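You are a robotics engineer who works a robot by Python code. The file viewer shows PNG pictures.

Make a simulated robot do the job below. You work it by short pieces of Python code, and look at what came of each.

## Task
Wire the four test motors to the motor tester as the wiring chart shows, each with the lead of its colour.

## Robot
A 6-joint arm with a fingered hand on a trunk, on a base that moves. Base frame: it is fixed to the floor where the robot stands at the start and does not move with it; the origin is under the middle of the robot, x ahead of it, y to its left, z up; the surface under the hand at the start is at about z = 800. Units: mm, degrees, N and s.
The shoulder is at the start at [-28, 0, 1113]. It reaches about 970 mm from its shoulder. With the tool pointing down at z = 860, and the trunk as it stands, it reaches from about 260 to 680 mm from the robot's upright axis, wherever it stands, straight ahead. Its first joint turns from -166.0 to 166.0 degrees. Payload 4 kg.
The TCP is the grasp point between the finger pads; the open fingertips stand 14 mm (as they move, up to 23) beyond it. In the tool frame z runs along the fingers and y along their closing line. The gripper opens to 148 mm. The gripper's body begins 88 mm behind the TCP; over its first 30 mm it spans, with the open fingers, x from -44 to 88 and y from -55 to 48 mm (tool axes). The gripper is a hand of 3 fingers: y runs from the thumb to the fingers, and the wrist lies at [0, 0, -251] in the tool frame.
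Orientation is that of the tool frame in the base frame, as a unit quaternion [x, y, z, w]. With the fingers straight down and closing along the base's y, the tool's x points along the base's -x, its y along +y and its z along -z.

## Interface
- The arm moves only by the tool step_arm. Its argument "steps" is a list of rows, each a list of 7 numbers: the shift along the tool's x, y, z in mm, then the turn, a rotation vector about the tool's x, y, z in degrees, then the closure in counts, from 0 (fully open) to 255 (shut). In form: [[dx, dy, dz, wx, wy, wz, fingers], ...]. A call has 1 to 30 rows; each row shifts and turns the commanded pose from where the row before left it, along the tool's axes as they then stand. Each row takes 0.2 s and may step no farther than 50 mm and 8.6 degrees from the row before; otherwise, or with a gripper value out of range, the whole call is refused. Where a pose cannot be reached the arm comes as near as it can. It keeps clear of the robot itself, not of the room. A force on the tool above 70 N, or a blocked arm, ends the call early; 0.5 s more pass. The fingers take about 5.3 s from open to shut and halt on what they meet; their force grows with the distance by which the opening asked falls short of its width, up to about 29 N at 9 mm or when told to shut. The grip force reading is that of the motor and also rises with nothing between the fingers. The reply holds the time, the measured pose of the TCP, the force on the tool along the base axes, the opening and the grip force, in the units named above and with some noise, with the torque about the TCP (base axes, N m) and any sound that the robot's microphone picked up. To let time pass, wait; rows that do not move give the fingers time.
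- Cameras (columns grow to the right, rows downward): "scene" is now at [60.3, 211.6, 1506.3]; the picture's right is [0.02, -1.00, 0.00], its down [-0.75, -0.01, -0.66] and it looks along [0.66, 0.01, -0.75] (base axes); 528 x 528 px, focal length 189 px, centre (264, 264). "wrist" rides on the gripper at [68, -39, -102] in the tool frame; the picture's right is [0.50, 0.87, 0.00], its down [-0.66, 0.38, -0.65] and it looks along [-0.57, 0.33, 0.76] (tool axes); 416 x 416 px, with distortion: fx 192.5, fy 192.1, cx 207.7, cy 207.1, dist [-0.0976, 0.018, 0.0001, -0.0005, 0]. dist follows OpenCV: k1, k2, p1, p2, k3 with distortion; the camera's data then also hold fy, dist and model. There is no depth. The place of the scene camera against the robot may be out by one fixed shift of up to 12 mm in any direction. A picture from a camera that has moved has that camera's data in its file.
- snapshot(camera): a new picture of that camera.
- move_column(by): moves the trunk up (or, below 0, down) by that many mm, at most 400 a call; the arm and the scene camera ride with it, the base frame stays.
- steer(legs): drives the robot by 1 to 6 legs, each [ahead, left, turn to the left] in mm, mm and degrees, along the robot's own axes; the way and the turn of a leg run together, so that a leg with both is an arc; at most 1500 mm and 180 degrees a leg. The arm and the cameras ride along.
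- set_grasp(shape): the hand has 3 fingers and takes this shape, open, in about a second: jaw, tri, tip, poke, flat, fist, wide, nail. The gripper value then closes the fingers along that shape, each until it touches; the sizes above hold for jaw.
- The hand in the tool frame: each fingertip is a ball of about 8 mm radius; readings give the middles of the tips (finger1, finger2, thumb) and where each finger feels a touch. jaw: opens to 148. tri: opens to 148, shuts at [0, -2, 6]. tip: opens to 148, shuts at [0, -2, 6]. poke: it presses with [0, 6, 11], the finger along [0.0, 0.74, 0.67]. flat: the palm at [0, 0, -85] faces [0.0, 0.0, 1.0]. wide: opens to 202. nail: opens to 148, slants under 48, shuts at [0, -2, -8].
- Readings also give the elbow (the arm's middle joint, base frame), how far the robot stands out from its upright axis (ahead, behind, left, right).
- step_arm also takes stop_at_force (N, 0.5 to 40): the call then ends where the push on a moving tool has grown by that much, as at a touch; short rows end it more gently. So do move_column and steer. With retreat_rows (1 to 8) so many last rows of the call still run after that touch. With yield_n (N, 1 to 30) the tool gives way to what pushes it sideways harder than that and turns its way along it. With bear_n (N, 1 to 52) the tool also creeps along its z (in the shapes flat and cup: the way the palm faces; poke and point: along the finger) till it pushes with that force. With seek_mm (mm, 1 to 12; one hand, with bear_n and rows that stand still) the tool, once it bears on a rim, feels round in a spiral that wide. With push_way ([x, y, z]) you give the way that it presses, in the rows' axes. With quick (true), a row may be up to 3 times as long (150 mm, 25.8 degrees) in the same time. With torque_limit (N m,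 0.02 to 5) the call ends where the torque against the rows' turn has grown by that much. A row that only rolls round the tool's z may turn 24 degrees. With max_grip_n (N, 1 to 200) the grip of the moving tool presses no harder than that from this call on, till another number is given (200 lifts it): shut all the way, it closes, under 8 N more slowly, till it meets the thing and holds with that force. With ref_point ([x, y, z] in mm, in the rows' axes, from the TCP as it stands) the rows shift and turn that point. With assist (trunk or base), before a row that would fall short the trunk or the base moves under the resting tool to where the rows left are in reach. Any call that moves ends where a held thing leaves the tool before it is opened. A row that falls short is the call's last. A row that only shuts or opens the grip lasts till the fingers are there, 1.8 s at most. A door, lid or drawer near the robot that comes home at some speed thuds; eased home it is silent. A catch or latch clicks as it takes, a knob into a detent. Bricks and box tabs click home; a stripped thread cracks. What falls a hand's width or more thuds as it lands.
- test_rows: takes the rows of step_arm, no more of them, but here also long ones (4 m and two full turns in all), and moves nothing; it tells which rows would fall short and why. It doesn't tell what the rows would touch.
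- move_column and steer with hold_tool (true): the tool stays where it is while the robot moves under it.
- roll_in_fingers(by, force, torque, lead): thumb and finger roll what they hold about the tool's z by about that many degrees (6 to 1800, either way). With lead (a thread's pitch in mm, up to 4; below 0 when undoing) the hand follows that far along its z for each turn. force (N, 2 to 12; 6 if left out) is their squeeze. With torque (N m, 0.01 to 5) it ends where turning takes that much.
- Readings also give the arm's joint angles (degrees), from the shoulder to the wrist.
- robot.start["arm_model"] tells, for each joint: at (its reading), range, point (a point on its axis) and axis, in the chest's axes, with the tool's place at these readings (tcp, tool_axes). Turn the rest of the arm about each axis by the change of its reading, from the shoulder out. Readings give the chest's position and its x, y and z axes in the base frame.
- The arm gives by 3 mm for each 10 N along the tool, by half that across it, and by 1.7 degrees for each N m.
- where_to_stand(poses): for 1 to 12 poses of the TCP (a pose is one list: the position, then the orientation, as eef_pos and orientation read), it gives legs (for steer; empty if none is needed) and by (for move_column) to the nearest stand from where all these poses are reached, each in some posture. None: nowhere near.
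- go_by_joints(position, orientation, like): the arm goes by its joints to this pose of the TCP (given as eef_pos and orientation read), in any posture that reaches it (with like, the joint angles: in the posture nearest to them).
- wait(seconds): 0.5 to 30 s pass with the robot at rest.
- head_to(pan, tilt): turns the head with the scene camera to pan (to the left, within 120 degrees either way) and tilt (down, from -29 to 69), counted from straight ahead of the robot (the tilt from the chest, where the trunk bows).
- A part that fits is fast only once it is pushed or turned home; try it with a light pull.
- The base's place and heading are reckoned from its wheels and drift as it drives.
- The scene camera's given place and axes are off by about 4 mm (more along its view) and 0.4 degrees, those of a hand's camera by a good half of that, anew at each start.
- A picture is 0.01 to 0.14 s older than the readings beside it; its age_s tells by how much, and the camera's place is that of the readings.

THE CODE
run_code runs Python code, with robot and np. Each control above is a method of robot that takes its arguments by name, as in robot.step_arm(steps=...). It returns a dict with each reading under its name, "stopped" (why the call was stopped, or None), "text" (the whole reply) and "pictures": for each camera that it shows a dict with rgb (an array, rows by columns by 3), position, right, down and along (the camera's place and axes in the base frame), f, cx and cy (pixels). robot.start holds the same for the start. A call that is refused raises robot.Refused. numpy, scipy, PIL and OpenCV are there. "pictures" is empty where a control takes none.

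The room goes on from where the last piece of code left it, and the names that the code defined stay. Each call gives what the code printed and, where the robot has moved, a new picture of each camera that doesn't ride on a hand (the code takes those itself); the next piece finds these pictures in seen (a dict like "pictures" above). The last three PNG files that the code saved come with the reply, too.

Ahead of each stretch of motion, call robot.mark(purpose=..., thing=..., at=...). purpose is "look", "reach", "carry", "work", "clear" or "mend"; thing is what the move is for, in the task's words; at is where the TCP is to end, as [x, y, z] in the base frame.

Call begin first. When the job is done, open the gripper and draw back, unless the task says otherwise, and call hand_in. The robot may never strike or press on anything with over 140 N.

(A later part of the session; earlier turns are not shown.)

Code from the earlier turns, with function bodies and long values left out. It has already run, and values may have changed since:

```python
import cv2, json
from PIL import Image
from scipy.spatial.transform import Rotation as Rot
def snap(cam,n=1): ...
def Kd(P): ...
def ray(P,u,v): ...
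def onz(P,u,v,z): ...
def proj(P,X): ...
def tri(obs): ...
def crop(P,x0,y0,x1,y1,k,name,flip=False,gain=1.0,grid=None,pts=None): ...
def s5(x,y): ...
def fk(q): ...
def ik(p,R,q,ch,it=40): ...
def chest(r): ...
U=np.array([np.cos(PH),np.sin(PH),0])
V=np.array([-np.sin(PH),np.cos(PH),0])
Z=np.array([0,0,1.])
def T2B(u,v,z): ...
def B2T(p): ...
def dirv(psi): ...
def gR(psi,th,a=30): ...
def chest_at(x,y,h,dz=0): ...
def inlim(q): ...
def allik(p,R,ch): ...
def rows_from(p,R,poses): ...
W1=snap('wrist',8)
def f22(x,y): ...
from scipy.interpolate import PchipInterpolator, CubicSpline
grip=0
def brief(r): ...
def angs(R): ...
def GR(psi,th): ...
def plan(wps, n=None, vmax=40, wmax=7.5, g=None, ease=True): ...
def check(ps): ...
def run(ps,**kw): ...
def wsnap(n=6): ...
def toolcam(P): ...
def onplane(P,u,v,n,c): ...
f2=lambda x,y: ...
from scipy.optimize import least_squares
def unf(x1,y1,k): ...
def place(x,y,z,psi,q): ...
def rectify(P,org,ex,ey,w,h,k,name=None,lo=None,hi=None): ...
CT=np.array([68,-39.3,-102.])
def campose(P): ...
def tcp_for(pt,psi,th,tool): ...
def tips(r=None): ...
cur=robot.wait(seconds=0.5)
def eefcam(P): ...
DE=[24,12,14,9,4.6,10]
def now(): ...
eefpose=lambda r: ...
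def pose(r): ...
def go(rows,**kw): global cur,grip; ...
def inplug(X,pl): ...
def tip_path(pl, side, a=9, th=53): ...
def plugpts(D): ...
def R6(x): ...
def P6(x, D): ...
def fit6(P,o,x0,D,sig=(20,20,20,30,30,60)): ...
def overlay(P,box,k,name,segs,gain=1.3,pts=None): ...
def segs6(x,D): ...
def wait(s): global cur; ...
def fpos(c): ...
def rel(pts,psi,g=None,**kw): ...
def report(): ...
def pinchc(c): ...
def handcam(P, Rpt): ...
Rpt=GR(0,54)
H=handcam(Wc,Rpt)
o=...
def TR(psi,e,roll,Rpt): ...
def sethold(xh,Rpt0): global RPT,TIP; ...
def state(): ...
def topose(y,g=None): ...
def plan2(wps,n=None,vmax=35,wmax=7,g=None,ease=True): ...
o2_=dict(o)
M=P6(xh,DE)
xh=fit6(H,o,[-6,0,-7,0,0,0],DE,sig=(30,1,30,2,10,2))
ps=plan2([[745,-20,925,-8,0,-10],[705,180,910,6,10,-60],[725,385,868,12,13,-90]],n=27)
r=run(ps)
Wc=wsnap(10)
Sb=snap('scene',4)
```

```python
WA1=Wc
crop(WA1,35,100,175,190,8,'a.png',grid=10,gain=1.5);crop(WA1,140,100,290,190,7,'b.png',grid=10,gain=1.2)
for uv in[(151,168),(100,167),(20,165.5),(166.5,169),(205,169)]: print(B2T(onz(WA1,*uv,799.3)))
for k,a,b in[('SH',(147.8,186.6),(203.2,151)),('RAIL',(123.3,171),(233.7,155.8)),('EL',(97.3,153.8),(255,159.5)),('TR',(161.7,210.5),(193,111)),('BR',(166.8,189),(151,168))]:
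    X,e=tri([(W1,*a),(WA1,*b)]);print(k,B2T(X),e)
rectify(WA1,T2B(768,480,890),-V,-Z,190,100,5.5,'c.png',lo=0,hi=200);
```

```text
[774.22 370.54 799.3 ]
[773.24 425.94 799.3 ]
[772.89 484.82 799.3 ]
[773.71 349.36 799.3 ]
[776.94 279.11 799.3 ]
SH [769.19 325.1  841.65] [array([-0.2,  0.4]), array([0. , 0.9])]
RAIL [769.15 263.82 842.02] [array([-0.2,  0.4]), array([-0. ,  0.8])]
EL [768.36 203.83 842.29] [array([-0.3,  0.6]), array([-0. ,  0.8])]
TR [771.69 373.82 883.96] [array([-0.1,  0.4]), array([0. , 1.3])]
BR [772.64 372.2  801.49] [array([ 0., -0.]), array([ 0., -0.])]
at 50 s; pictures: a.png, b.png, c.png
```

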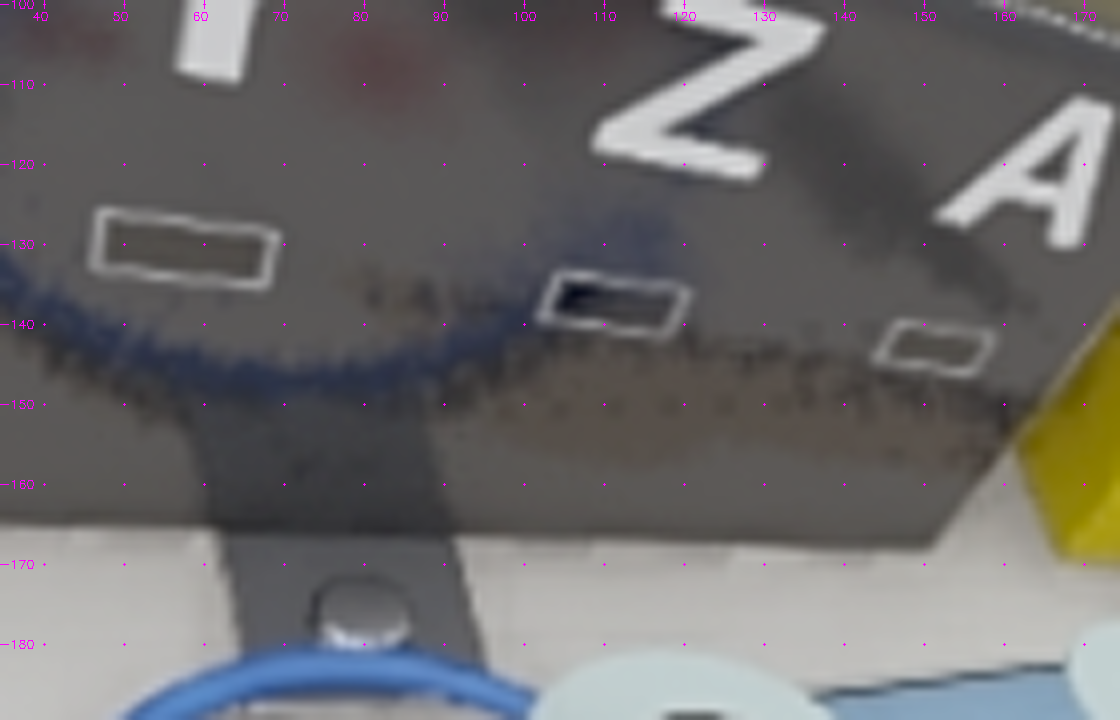

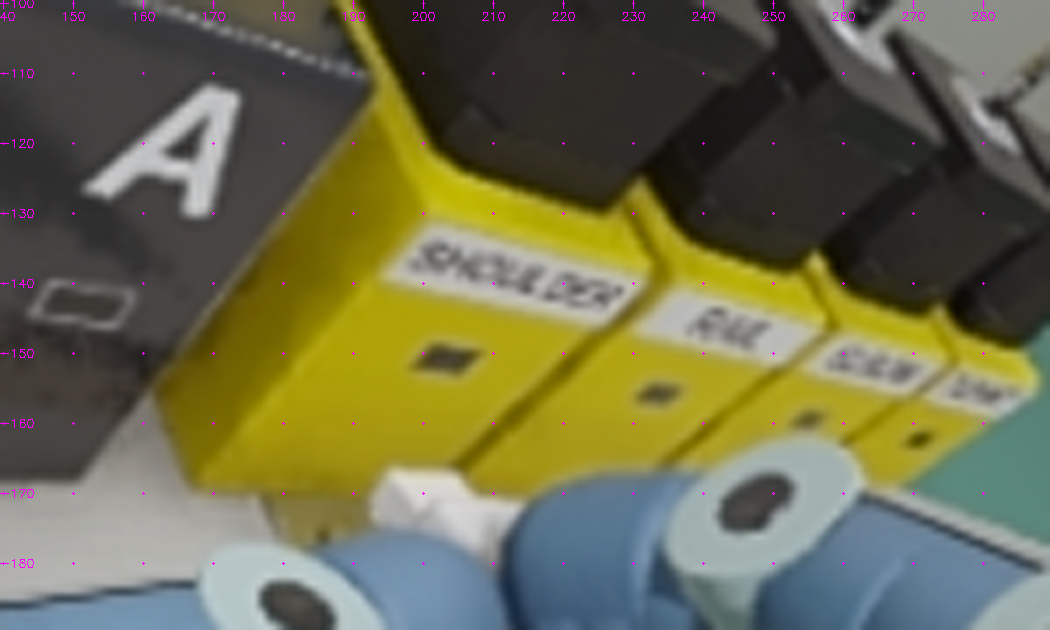

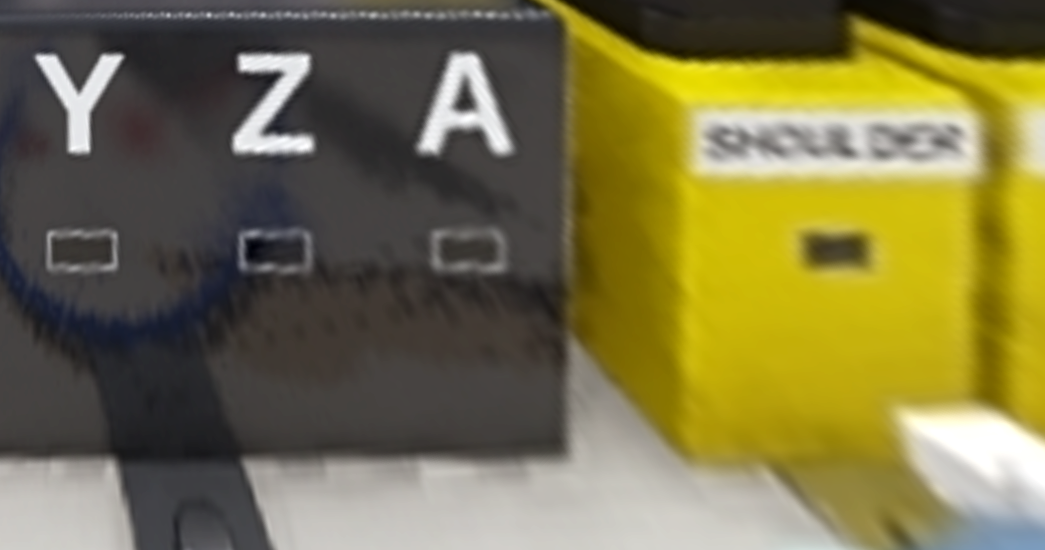

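```python
from scipy import ndimage as ndi
def findsock(P,v,z,u=771.5,kind='t',rad=4,show=None):
    k=8;w,h=36,28;a=rectify(P,T2B(u,v+w/2,z+h/2),-V,-Z,w,h,k).astype(np.float32)
    ys,xs=np.mgrid[-6*k:6*k+1,-9*k:9*k+1]/k
    outer=((abs(xs)<=6.9)&(abs(ys)<=4.2)).astype(np.float32);inner=((abs(xs)<=6.0)&(abs(ys)<=3.3)).astype(np.float32)
    if kind=='t': T=outer-inner;im=np.minimum(a[...,1],np.median(a[...,1])+70)
    else: T=-outer;im=a[...,1]-a[...,2]
    c=cv2.matchTemplate(im,ndi.gaussian_filter(T,3),cv2.TM_CCOEFF_NORMED)
    yy,xx=np.mgrid[:c.shape[0],:c.shape[1]];vv=v+w/2-(xx/k+9);zz=z+h/2-(yy/k+6)
    c[(abs(vv-v)>rad)|(abs(zz-z)>rad)]=-1;i=np.unravel_index(c.argmax(),c.shape)
    return vv[i],zz[i],c[i]
for nm,v,kd in(('Y',463,'t'),('Z',427,'t'),('A',391,'t'),('SH',322,'m'),('RAIL',260,'m')): print(nm,np.array(findsock(WA1,v,841,kind=kd)))
def brief(r):
    print('t',r['time_s'],'state',state(),'F',B2T(r.get('mean force') or r['force']),'M',B2T(r['moment']),'gap',r['finger_gap'],r['finger_force'],'stop',r['stopped'],[l for l in r['text'].split('\n') if 'sound' in l or 'heard' in l or 'click' in l])
ps=plan2([[760,391,846,12,12,-90]],vmax=10);check(ps)
r=run(ps);print(r['fingertips'],r.get('touch'))
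WA2=wsnap(10)
for nm,v,kd in(('Y',463,'t'),('Z',427,'t'),('A',391,'t'),('SH',322,'m')): print(nm,np.array(findsock(WA2,v,841,kind=kd)))
crop(WA2,165,140,245,220,13,'a.png',grid=10,gain=1.2);crop(WA2,0,0,416,416,2,'b.png',grid=20)
```

```text
Y [464.38 840.88   0.7 ]
Z [428.   840.88   0.7 ]
A [391.75 841.25   0.67]
SH [322.75 841.     0.87]
RAIL [260.38 840.88   0.83]
n 7 qmin [ -45.46   73.63   41.94  -84.18   90.85 -147.98] qmax [ -43.17   82.25   57.03  -81.8    91.29 -141.96] maxstep [0.49 1.9  3.36 0.51 0.09 1.37]
t 51.2 state [761.13 391.89 848.21  12.58  11.62 -90.  ] F [0.31 0.04 0.1 ] M [ 0.    0.02 -0.01] gap 19.1 14.2 stop None []
[[10.9, 3.5, 3.2], [-11.4, 2.7, 2.3], [-0.2, -7.8, 1.1]] [[5.6, 2.6, 3.3], [-6.1, 3.6, 3.1], [-0.5, -1.6, 5.6]]
Y [465.12 842.75   0.65]
Z [428.75 842.38   0.67]
A [392.12 842.5    0.74]
SH [321.   838.75   0.46]
at 51 s; pictures: scene, a.png, b.png
```

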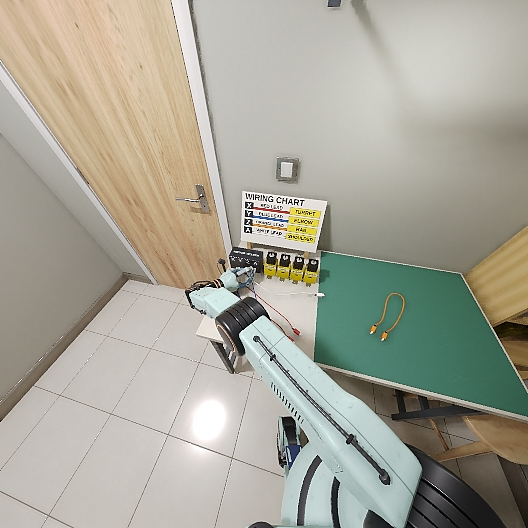

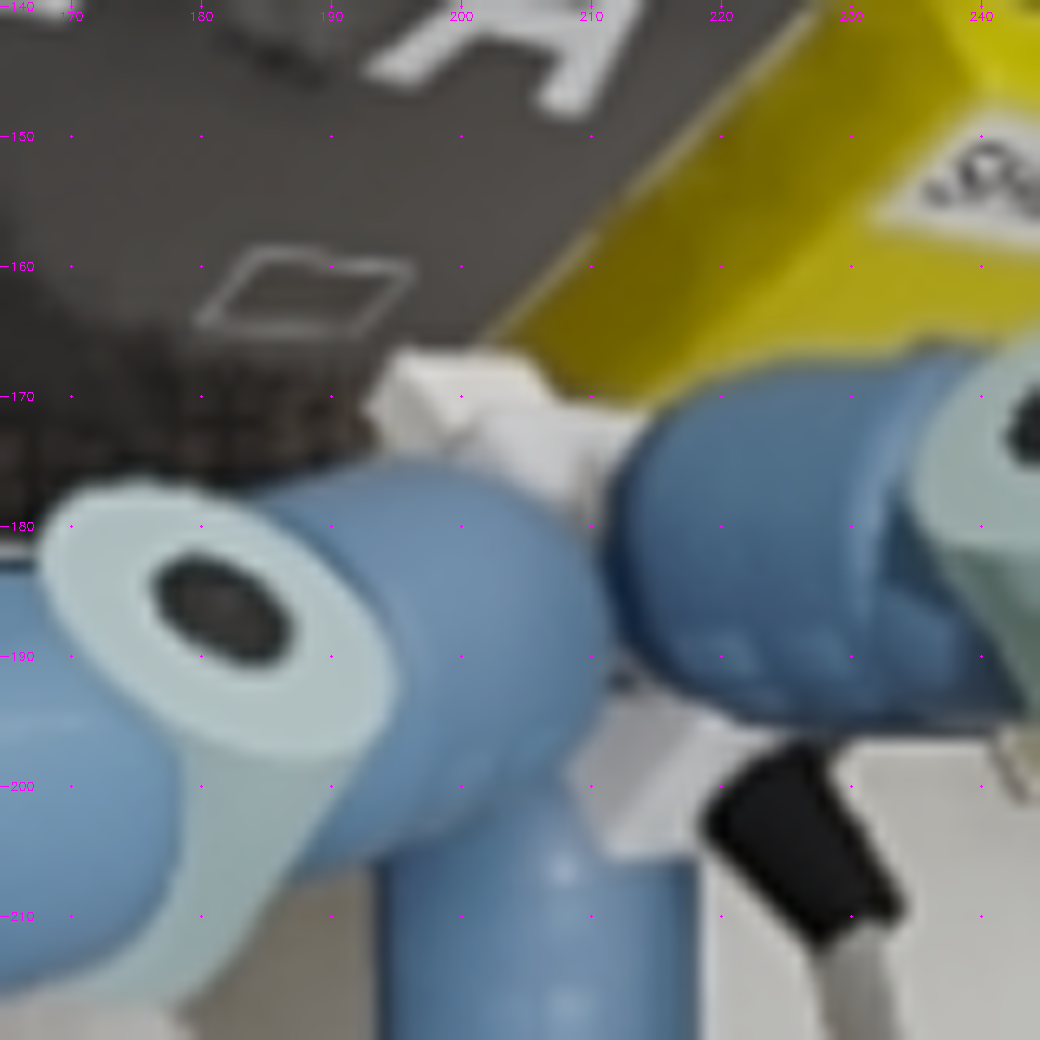

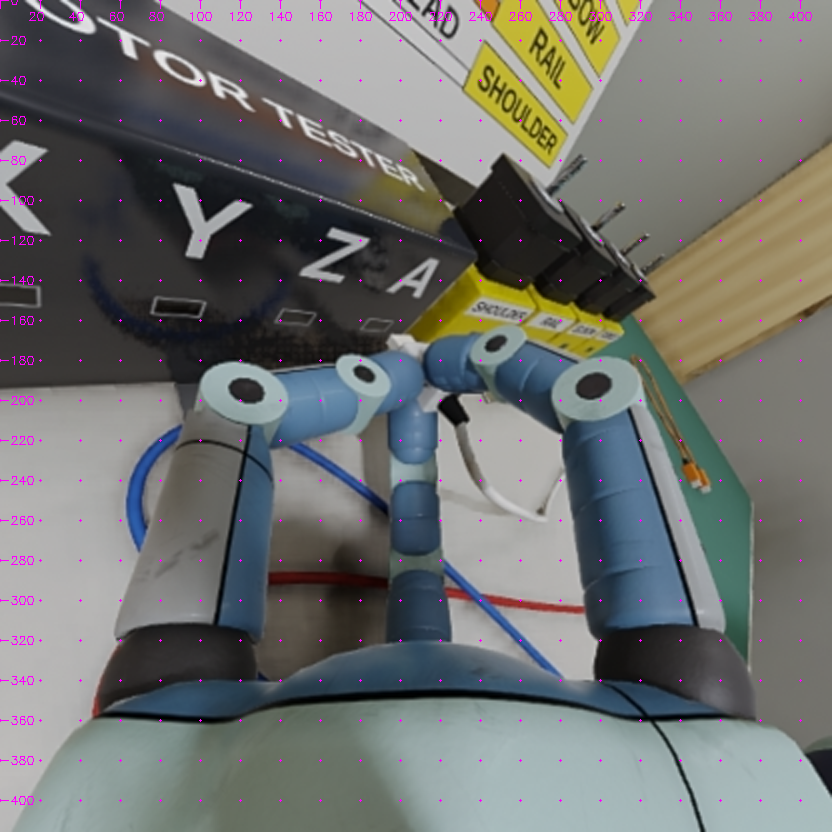

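```python
def sockpx(P,v,z,kind='t',u=771.5):
    a,b,c=findsock(P,v,z,u=u,kind=kind);return proj(P,T2B(u,a,b))[0]
for nm,v in(('Y',464),('Z',428),('A',392)):
    X,e=tri([(P,*sockpx(P,v,841)) for P in(WA1,WA2)]);print(nm,B2T(X),e)
def unc(x0,y0,k): return lambda x,y:(x0-.5+(x+.5)/k,y0-.5+(y+.5)/k)
def overlay(P,box,k,name,segs,gain=1.3,pts=None,flip=True):
    crop(P,*box,k,name,flip=flip,grid=10,gain=gain,pts=pts);a=np.array(Image.open(name))
    for A,B in segs:
        uv=proj(P,[A,B]);q=(((np.array(box[2:])-.5-uv) if flip else (uv-np.array(box[:2])+.5))*k-.5).round().astype(int);cv2.line(a,tuple(map(int,q[0])),tuple(map(int,q[1])),(0,255,255),1,cv2.LINE_AA)
    Image.fromarray(a).save(name)
H=handcam(WA2,Rpt);g=unc(165,140,13);o={k:g(*v) for k,v in {'tRL':(606,866),'bFR':(652,413),'tFR':(487,410),'nR':(525,352),'mR':(400,345),'mL':(360,403),'rel':(864,935)}.items()}
xh=fit6(H,o,[-4,0.5,-11,0,-2,0],DE,sig=(30,30,30,10,10,10))
xh=fit6(H,o,[-4,0.5,-11,0,-2,0],DE,sig=(30,1,30,2,10,2));sethold(xh,Rpt);print(TIP,state())
PIP2=np.array([-42,21,-40.5]);p,R=pose(cur);print('pip',B2T(p+R@PIP2),'blue',[B2T(onz(WA2,*uv,803)) for uv in[(190,253),(226,285),(260,320)]],'red',B2T(onz(WA2,190,291,803)))
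def socksegs(u,v,z,w=6.45,h=3.75):
    c=[T2B(u,v+a*w,z+b*h) for a,b in((1,1),(-1,1),(-1,-1),(1,-1))];return list(zip(c,c[1:]+c[:1]))
def heldsegs():
    p,R=pose(cur);return [(p+R@Rpt.T@a,p+R@Rpt.T@b) for a,b in segs6(xh,DE)]
overlay(WA2,(165,140,245,220),13,'a.png',heldsegs()+socksegs(771.5,392.1,842.5),flip=False)
```

```text
Y [776.54 463.09 836.4 ] [array([ 0.3, -0.6]), array([-0.4,  0.8])]
Z [773.24 427.08 839.75] [array([ 0.2, -0.5]), array([-0.2,  0.6])]
A [771.33 392.05 842.04] [array([ 0.2, -0.5]), array([-0.2,  0.5])]
fit [ -4.1    0.76 -12.38  -0.94  -2.38   0.23] sd [0.77 0.92 1.31 0.88 1.09 1.41] maxres 0.6870461268767656
fit [ -4.23   0.57 -12.13  -0.75  -2.18   0.17] sd [0.57 0.65 0.96 0.68 0.88 1.16] maxres 0.6852420756748359
[-0.14 -8.09 29.65] [760.87 391.05 848.43  12.16  11.78 -90.86]
pip [680.27 410.59 823.09] blue [array([707.62, 393.54, 803.  ]), array([669.99, 370.16, 803.  ]), array([626.08, 348.44, 803.  ])] red [680.44 407.89 803.  ]
at 51 s; pictures: a.png
```

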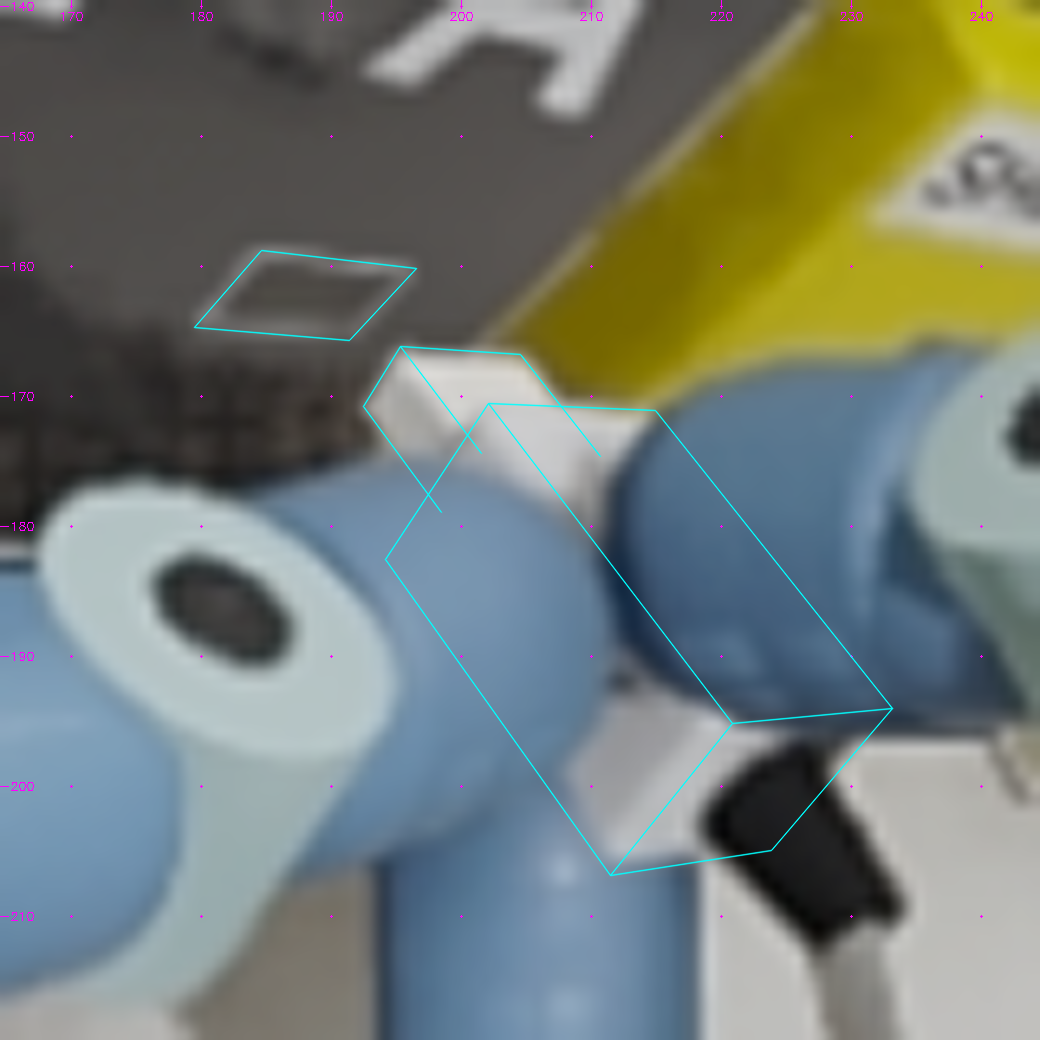

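```python
def look(v,z,kind='t',u=771.5,n=6,box=(165,140,245,220),name='a.png'):
    P=wsnap(n);a,b,c=findsock(P,v,z,u=u,kind=kind);s=state();p,R=pose(cur)
    print('socket',np.array([a,b,c]),'tip-socket',s[:3]-[u,a,b],'pip z',(p+R@PIP2)[2].round(1))
    overlay(P,box,13,name,heldsegs()+socksegs(u,a,b),flip=False);return P
ps=plan2([[768.5,392,842.6,12,9.5,-90]],n=4);r=run(ps);print(r['fingertips'],r.get('touch'))
WA3=look(392,842);print([np.array(findsock(WA3,v,842)) for v in(464,428)])
```

```text
t 52.5 state [767.65 392.26 841.99  11.8    9.84 -90.05] F [ 0.05 -0.73 -0.3 ] M [ 0.02 -0.    0.01] gap 19.8 13.9 stop None []
[[11.2, 3.9, 2.2], [-11.4, 2.7, 2.3], [-0.2, -7.8, 1.1]] [[5.6, 3.3, 1.9], [-6.1, 3.1, 2.5], [-0.4, -1.7, 5.1]]
socket [390.88 841.     0.23] tip-socket [-3.85  1.39  0.99] pip z 814.2
[array([464.62, 841.25,   0.66]), array([427.75, 841.12,   0.73])]
at 53 s; pictures: scene, a.png
```

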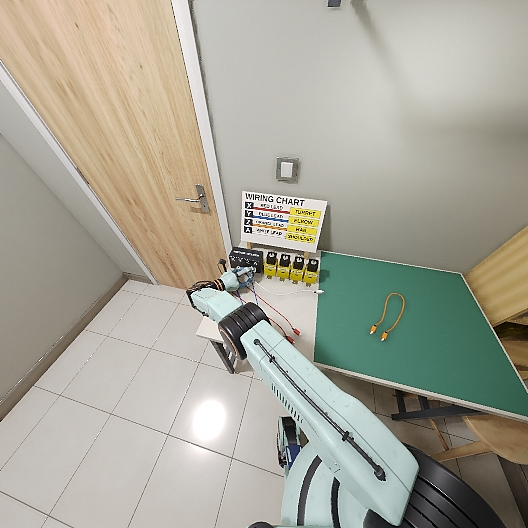

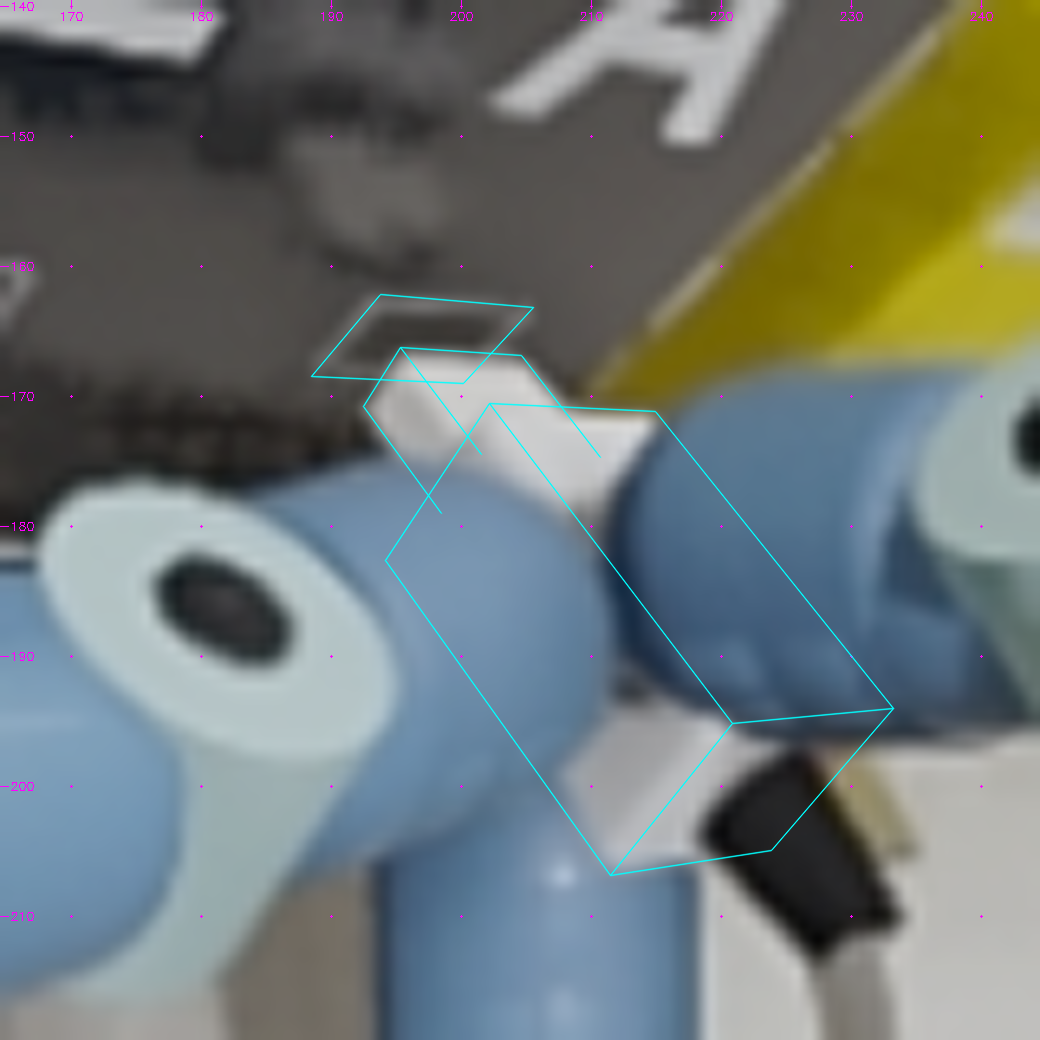

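```python
def nudge(ds,g=None,**kw):
    s=state();return run([topose(s+np.r_[d,np.zeros(6-len(d))],g) for d in ds],**kw)
robot.mark(purpose='work',thing='white lead plug into tester socket A',at=(pose(cur)[0]+13*U-2*Z).tolist())
r=nudge([(2,-.7,-.7),(4,-.8,-.9),(6,-.8,-1,0,-.3),(8,-.8,-1.2,0,-.6),(10,-.8,-1.3,0,-1)],stop_at_force=5);print(r['fingertips'],r.get('touch'))
WA4=look(392,842);print([np.array(findsock(WA4,v,842)) for v in(464,428)])
```

```text
t 54.7 state [776.04 392.18 841.35  11.79   8.79 -89.81] F [-3.42  0.73  0.3 ] M [ 0.03  0.03 -0.04] gap 19.2 13.7 stop stopped in row 5: the force on the tool changed by as much as was asked; the commanded pose now lies on the row's line, as far along as the tool got []
[[11.0, 2.8, 2.1], [-11.4, 2.7, 2.3], [0.0, -7.1, 0.7]] [[5.9, 3.2, 2.2], [-5.5, 2.9, 3.1], [0.0, -2.6, 3.5]]
socket [392.   841.12   0.13] tip-socket [4.54 0.18 0.22] pip z 812.2
[array([465.25, 843.12,   0.64]), array([429.  , 843.38,   0.65])]
at 55 s; pictures: scene, a.png
```

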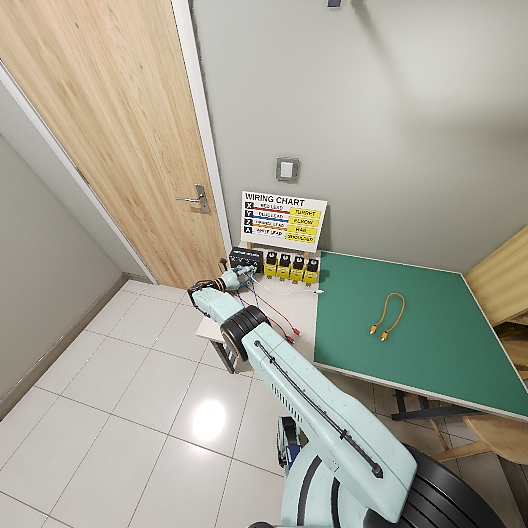

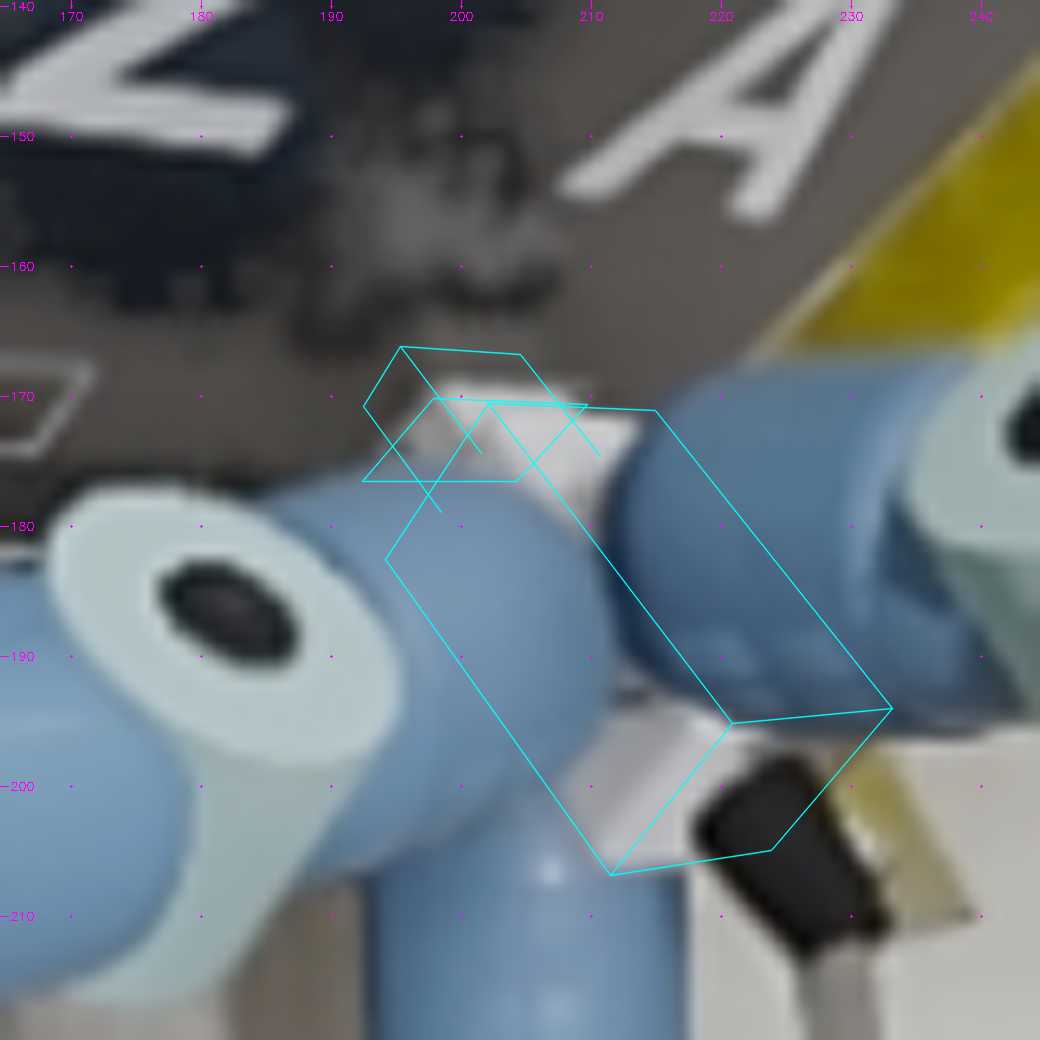

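```python
r=nudge([(1,0,-.8,0,-.3),(2.5,0,-1.4,0,-.5),(4,0,-1.8,0,-.5),(5.5,0,-2,0,-.5),(7,0,-2,0,-.5),(8.5,0,-2,0,-.5)],stop_at_force=10);print(r['text'])
WA5=look(392,842);print([np.array(findsock(WA5,v,843)) for v in(464,428)]);crop(WA5,175,150,235,210,16,'b.png',gain=1.1)
```

```text
t 56.1 state [779.27 393.51 838.44  11.88   8.91 -89.83] F [-11.     2.13   1.5 ] M [ 0.   -0.03 -0.09] gap 19.5 13.9 stop None []
time_s: 56.1
eef_pos: [650.2, 554.2, 844.6]
orientation: [0.739, -0.137, 0.633, 0.186]
force: [-11.2, -0.2, 1.5]
moment: [0.01, -0.03, -0.09]
finger_gap: 19.5
finger_force: 13.9
shape: jaw
fingertips: [[11.7, 3.6, 1.8], [-12.2, 3.4, 3.0], [-0.1, -6.9, 0.2]]
touch: [[6.0, 4.1, 2.9], [-7.7, 3.5, 2.0], [-0.4, -1.4, 3.0]]
joint angles: [-41.9, 89.6, 0.0, 28.2, -86.6, 91.1, -151.6]
elbow: [319.4, 379.7, 1035.3]
joints allow a turn about the tool's z of: [320.0, -20.0]
trunk travel left (down, up): [-264.0, 53.0]
robot x, y, heading: [198.5, 52.3, 24.5]
stands out: [644.0, 286.0, 529.0, 260.0]
chest position: [147.0, 25.7, 1117.4]
chest axes: [[0.9017, 0.4084, -0.1421], [-0.4127, 0.9109, -0.0004], [0.1293, 0.059, 0.9899]]
head pan, tilt: [1.1, 48.3]
socket [390.62 839.     0.24] tip-socket [ 7.77  2.89 -0.56] pip z 809.5
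[array([464.75, 840.88,   0.66]), array([428. , 840.5,   0.5])]
at 56 s; pictures: scene, a.png, b.png
```

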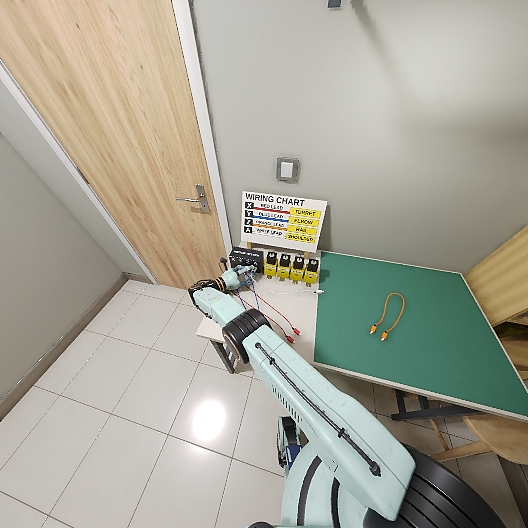

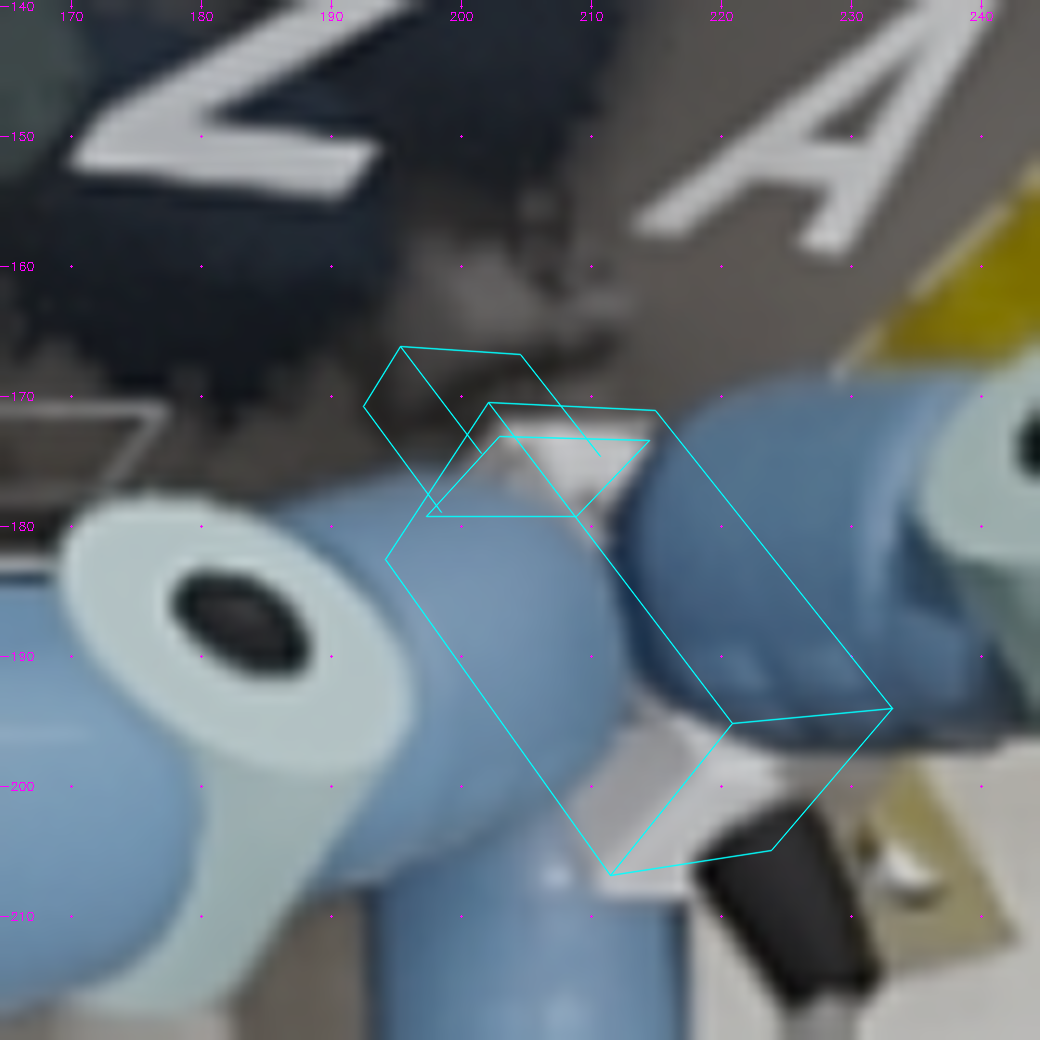

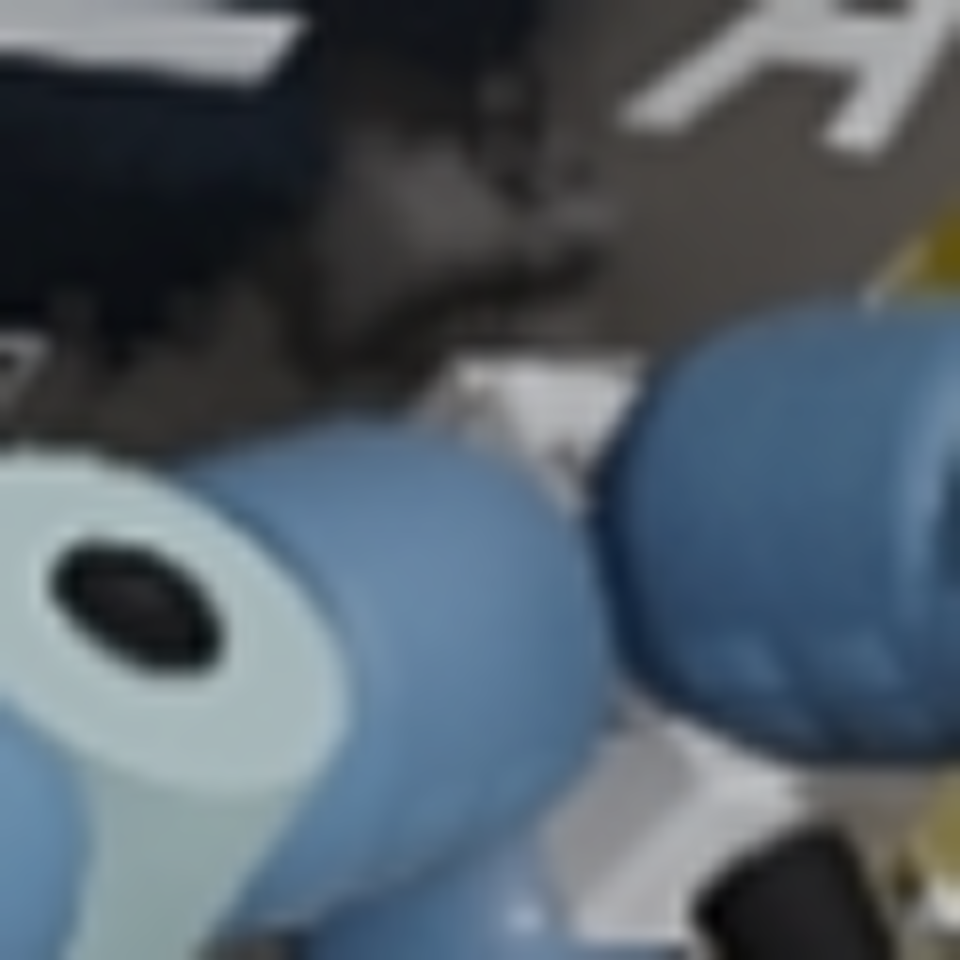

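```python
g=unc(165,140,13);o={k:g(*v) for k,v in {'tRL':(597,903),'tFR':(503,421),'rel':(835,995),'tRR':(708,768)}.items()}
for k,zz in(('tFR',846.5),('tRL',834.5),('tRR',846.5),('rel',840.5)): print(k,B2T(onz(WA5,*o[k],zz)),B2T(onz(WA5,*o[k],zz+1)))
def fitin(P,o,u,v,z,roll=-90):
    def X6(x):
        a=[x[1],x[2],roll];R=Rot.from_euler('ZYX',a,degrees=True).as_matrix();return np.r_[T2B(u,v+x[3],z+x[4])-R[:,0]*(24+x[0]),a]
    def res(x):
        M=P6(X6(x),DE);return np.r_[np.concatenate([proj(P,M[k])[0]-w for k,w in o.items()])/.4,(x[1]-12)/3,x[2]/5,x[3]/.4,x[4]/.4]
    s=least_squares(res,[1,12,0,0,0]);print('gap,yaw,pitch',s.x,'sd',np.sqrt(np.diag(np.linalg.inv(s.jac.T@s.jac)))[:3],np.abs(s.fun[:-4]).max()*.4);return X6(s.x)
x=fitin(WA5,o,771.5,391.3,840.5)
```

```text
tFR [769.44 401.11 846.5 ] [768.61 402.45 847.5 ]
tRL [745.65 398.9  834.5 ] [745.21 400.08 835.5 ]
tRR [746.79 400.17 846.5 ] [746.26 401.53 847.5 ]
rel [735.19 391.95 840.5 ] [734.84 393.3  841.5 ]
gap,yaw,pitch [ 2.45  8.43  4.11  0.87 -0.83] sd [0.48 1.49 1.16] 0.9492953434873925
at 56 s; pictures: none, as the robot has not moved
```

```python
r=nudge([(0.5,-1,-1.2,0,.7),(1.5,-1.6,-2.2,0,1.5),(3,-1.9,-2.2,0,1.5),(4.5,-2.2,-2.2,0,1.5),(4.5,-2.2,-2.2,0,1.5),(4.5,-2.2,-2.2,0,1.5)],stop_at_force=10,max_grip_n=20);print(r['text'])
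WA6=look(392,842);print([np.array(findsock(WA6,v,842)) for v in(464,428)]);crop(WA6,165,140,245,220,13,'a.png',gain=1.1)
```

```text
t 57.6 state [781.47 391.82 836.44  11.57   9.86 -90.04] F [-15.25   4.44   3.83] M [-0.06 -0.06 -0.04] gap 20.4 20.2 stop None []
time_s: 57.6
eef_pos: [654.5, 552.1, 842.8]
orientation: [0.744, -0.134, 0.627, 0.19]
force: [-15.6, 1.8, 3.1]
mean force: [-15.84, 1.17, 3.83]
moment: [-0.05, -0.07, -0.04]
finger_gap: 20.4
finger_force: 20.2
shape: jaw
fingertips: [[11.7, 3.6, 1.8], [-11.2, 3.5, 2.5], [-0.3, -4.8, -1.1]]
touch: [[5.5, 5.1, 5.0], [-5.4, 3.2, 2.2], [0.0, 0.3, 1.9]]
joint angles: [-41.6, 90.1, 0.0, 26.9, -86.1, 90.8, -153.3]
elbow: [321.2, 375.9, 1034.9]
joints allow a turn about the tool's z of: [320.0, -20.0]
trunk travel left (down, up): [-264.0, 53.0]
robot x, y, heading: [198.6, 52.3, 24.5]
stands out: [647.0, 286.0, 527.0, 260.0]
chest position: [146.5, 25.7, 1117.4]
chest axes: [[0.9018, 0.4083, -0.1416], [-0.4126, 0.9109, -0.0005], [0.1288, 0.0589, 0.9899]]
head pan, tilt: [1.1, 48.3]
socket [388.38 846.     0.19] tip-socket [ 9.97  3.45 -9.56] pip z 808.7
[array([464.  , 839.12,   0.54]), array([426.75, 838.62,   0.5 ])]
at 58 s; pictures: scene, a.png
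```

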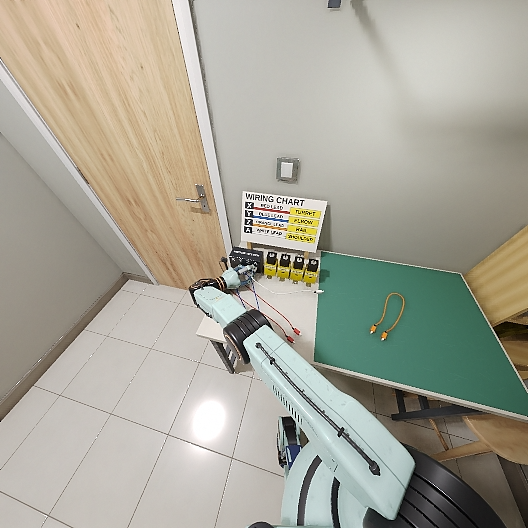

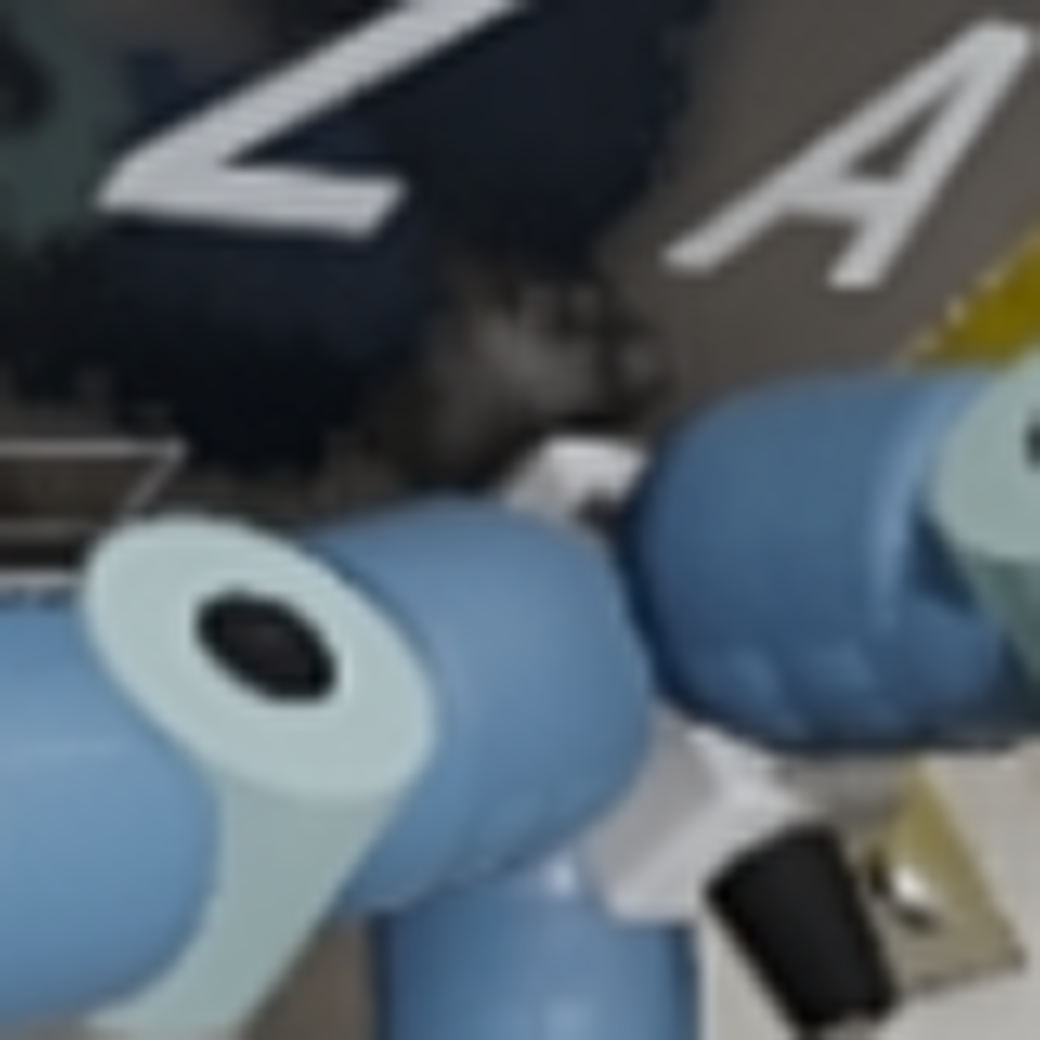

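```python
UF=770.5
def sample(P,X,im):
    uv=proj(P,X);return ndi.map_coordinates(im,[uv[:,1],uv[:,0]],order=1,mode='nearest'),uv
def whiten(P,sg): 
    a=P['rgb'].astype(float).min(2);return ndi.gaussian_filter(np.clip((a-85)/60,0,1),sg)
vv,zz=np.meshgrid(np.arange(380,476,.6),np.arange(856,881,.6));GX=T2B(UF,0,0)+vv.reshape(-1,1)*V+zz.reshape(-1,1)*Z
REFT=sample(WA1,GX,whiten(WA1,.3))[0].reshape(vv.shape)
def shifted(P,t): Q=dict(P);Q['position']=P['position']+T2B(*t);return Q
def register(P):
    im=whiten(P,.3);t=np.zeros(3)
    for sg in(3,1.5):
        ref=ndi.gaussian_filter(REFT,sg)
        def res(t):
            a=ndi.gaussian_filter(sample(shifted(P,t),GX,im)[0].reshape(vv.shape),sg);return (a*(a*ref).sum()/(a*a).sum()-ref).ravel()
        s=least_squares(lambda q:res(q-100),t+100,diff_step=2e-3);t=s.x-100
    print('reg',t,'rms %.3f'%np.std(s.fun));return shifted(P,t)
for nm,v,kd in(('Y',463,'t'),('Z',427,'t'),('A',391,'t'),('SH',322,'m'),('RAIL',261,'m')): print(nm,np.array(findsock(WA1,v,841,u=UF,kind=kd)))
Q=[register(P) for P in(WA2,WA3,WA4,WA5,WA6)]
for P in Q: print([np.array(findsock(P,v,842,u=UF)) for v in(464,428)])
print(np.array(findsock(Q[0],392,842,u=UF)))
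x=fitin(Q[3],o,UF,392.7,842.1)
o={k:g(*v) for k,v in {'tRL':(618,925),'tFR':(548,436),'rel':(850,1035),'tRR':(728,790)}.items()}
x=fitin(Q[4],o,UF,392.7,842.1)
overlay(Q[4],(165,145,245,225),13,'a.png',segs6([*T2B(UF-24,392.7,842.1),12,0,-90],DE),flip=False)
```

```text
Y [464.62 841.88   0.66]
Z [428.62 841.88   0.67]
A [392.62 842.25   0.65]
SH [324.25 842.     0.87]
RAIL [262.5  842.     0.83]
reg [-0.07 -0.9  -1.69] rms 0.019
reg [ 0.72 -0.95 -1.08] rms 0.024
reg [-0.52 -1.07 -1.6 ] rms 0.028
reg [ 0.16 -0.93 -0.48] rms 0.025
reg [ 1.04 -0.77  0.03] rms 0.026
[array([464.62, 842.12,   0.6 ]), array([428.62, 841.62,   0.63])]
[array([464.5 , 842.12,   0.57]), array([428.5 , 841.88,   0.67])]
[array([464.38, 842.12,   0.61]), array([428.5 , 842.38,   0.63])]
[array([464.38, 841.88,   0.58]), array([428.25, 841.38,   0.44])]
[array([464.25, 841.75,   0.43]), array([428.38, 841.25,   0.39])]
[392.38 841.88   0.72]
gap,yaw,pitch [ 2.21  8.29  4.06  0.77 -1.12] sd [0.47 1.45 1.14] 1.0177710105451183
gap,yaw,pitch [ 2.04  4.81  4.71  0.01 -0.37] sd [0.47 1.4  1.11] 1.2143338001240522
at 58 s; pictures: a.png
```

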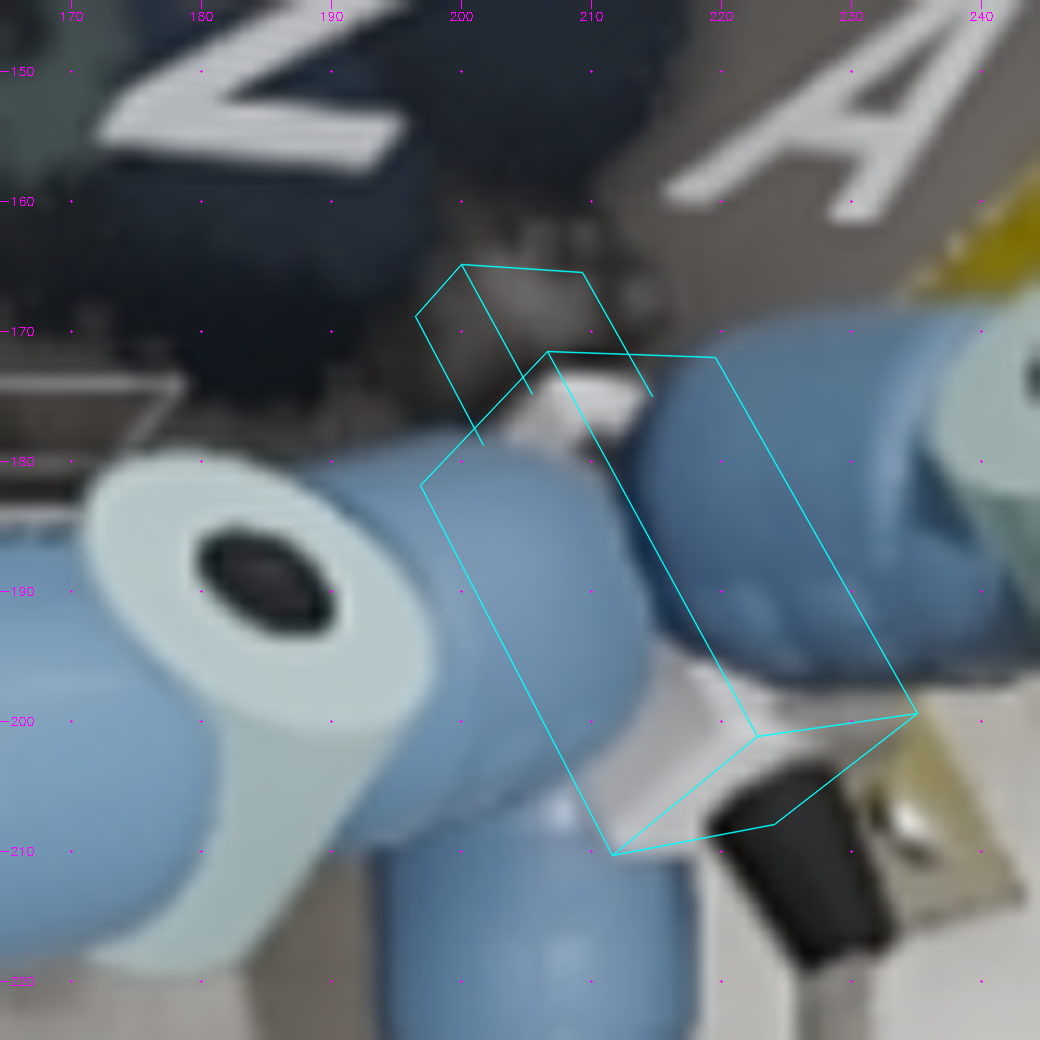

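```python
r=nudge([(-3,.7,.3),(-6,1.5,.6),(-7.5,1.8,.8),(-7.5,1.8,.8),(-7.5,1.8,.8)])
P1=wsnap(4);overlay(register(P1),(165,145,245,225),13,'a.png',segs6([*T2B(UF-24,392.7,842.1),12,0,-90],DE),flip=False)
r=nudge([(-1.5,0,0),(-3,0,0),(-3,0,0),(-3,0,0)],stop_at_force=3.5);print(r['fingertips'],r.get('touch'))
P2=wsnap(4);overlay(register(P2),(165,145,245,225),13,'b.png',segs6([*T2B(UF-24,392.7,842.1),12,0,-90],DE),flip=False)
```

```text
t 59.1 state [780.64 391.27 836.46  11.66   9.77 -89.93] F [-1.8   1.64  2.45] M [-0.03 -0.06  0.04] gap 19.4 19.7 stop None []
reg [ 0.51 -0.54 -0.01] rms 0.025
t 60.2 state [779.8  389.8  837.67  11.87   9.59 -89.93] F [0.79 0.34 1.  ] M [ 0.02 -0.06  0.03] gap 19.1 20.2 stop stopped in row 3: the force on the tool changed by as much as was asked; the commanded pose now lies on the row's line, as far along as the tool got []
[[10.9, 3.2, 2.0], [-11.2, 3.5, 2.5], [0.6, -5.0, 0.4]] [[6.4, 3.0, 5.3], [-5.6, 2.9, 3.2], [-0.1, -0.8, 2.8]]
reg [ 0.38  0.03 -1.19] rms 0.024
at 60 s; pictures: scene, a.png, b.png
```

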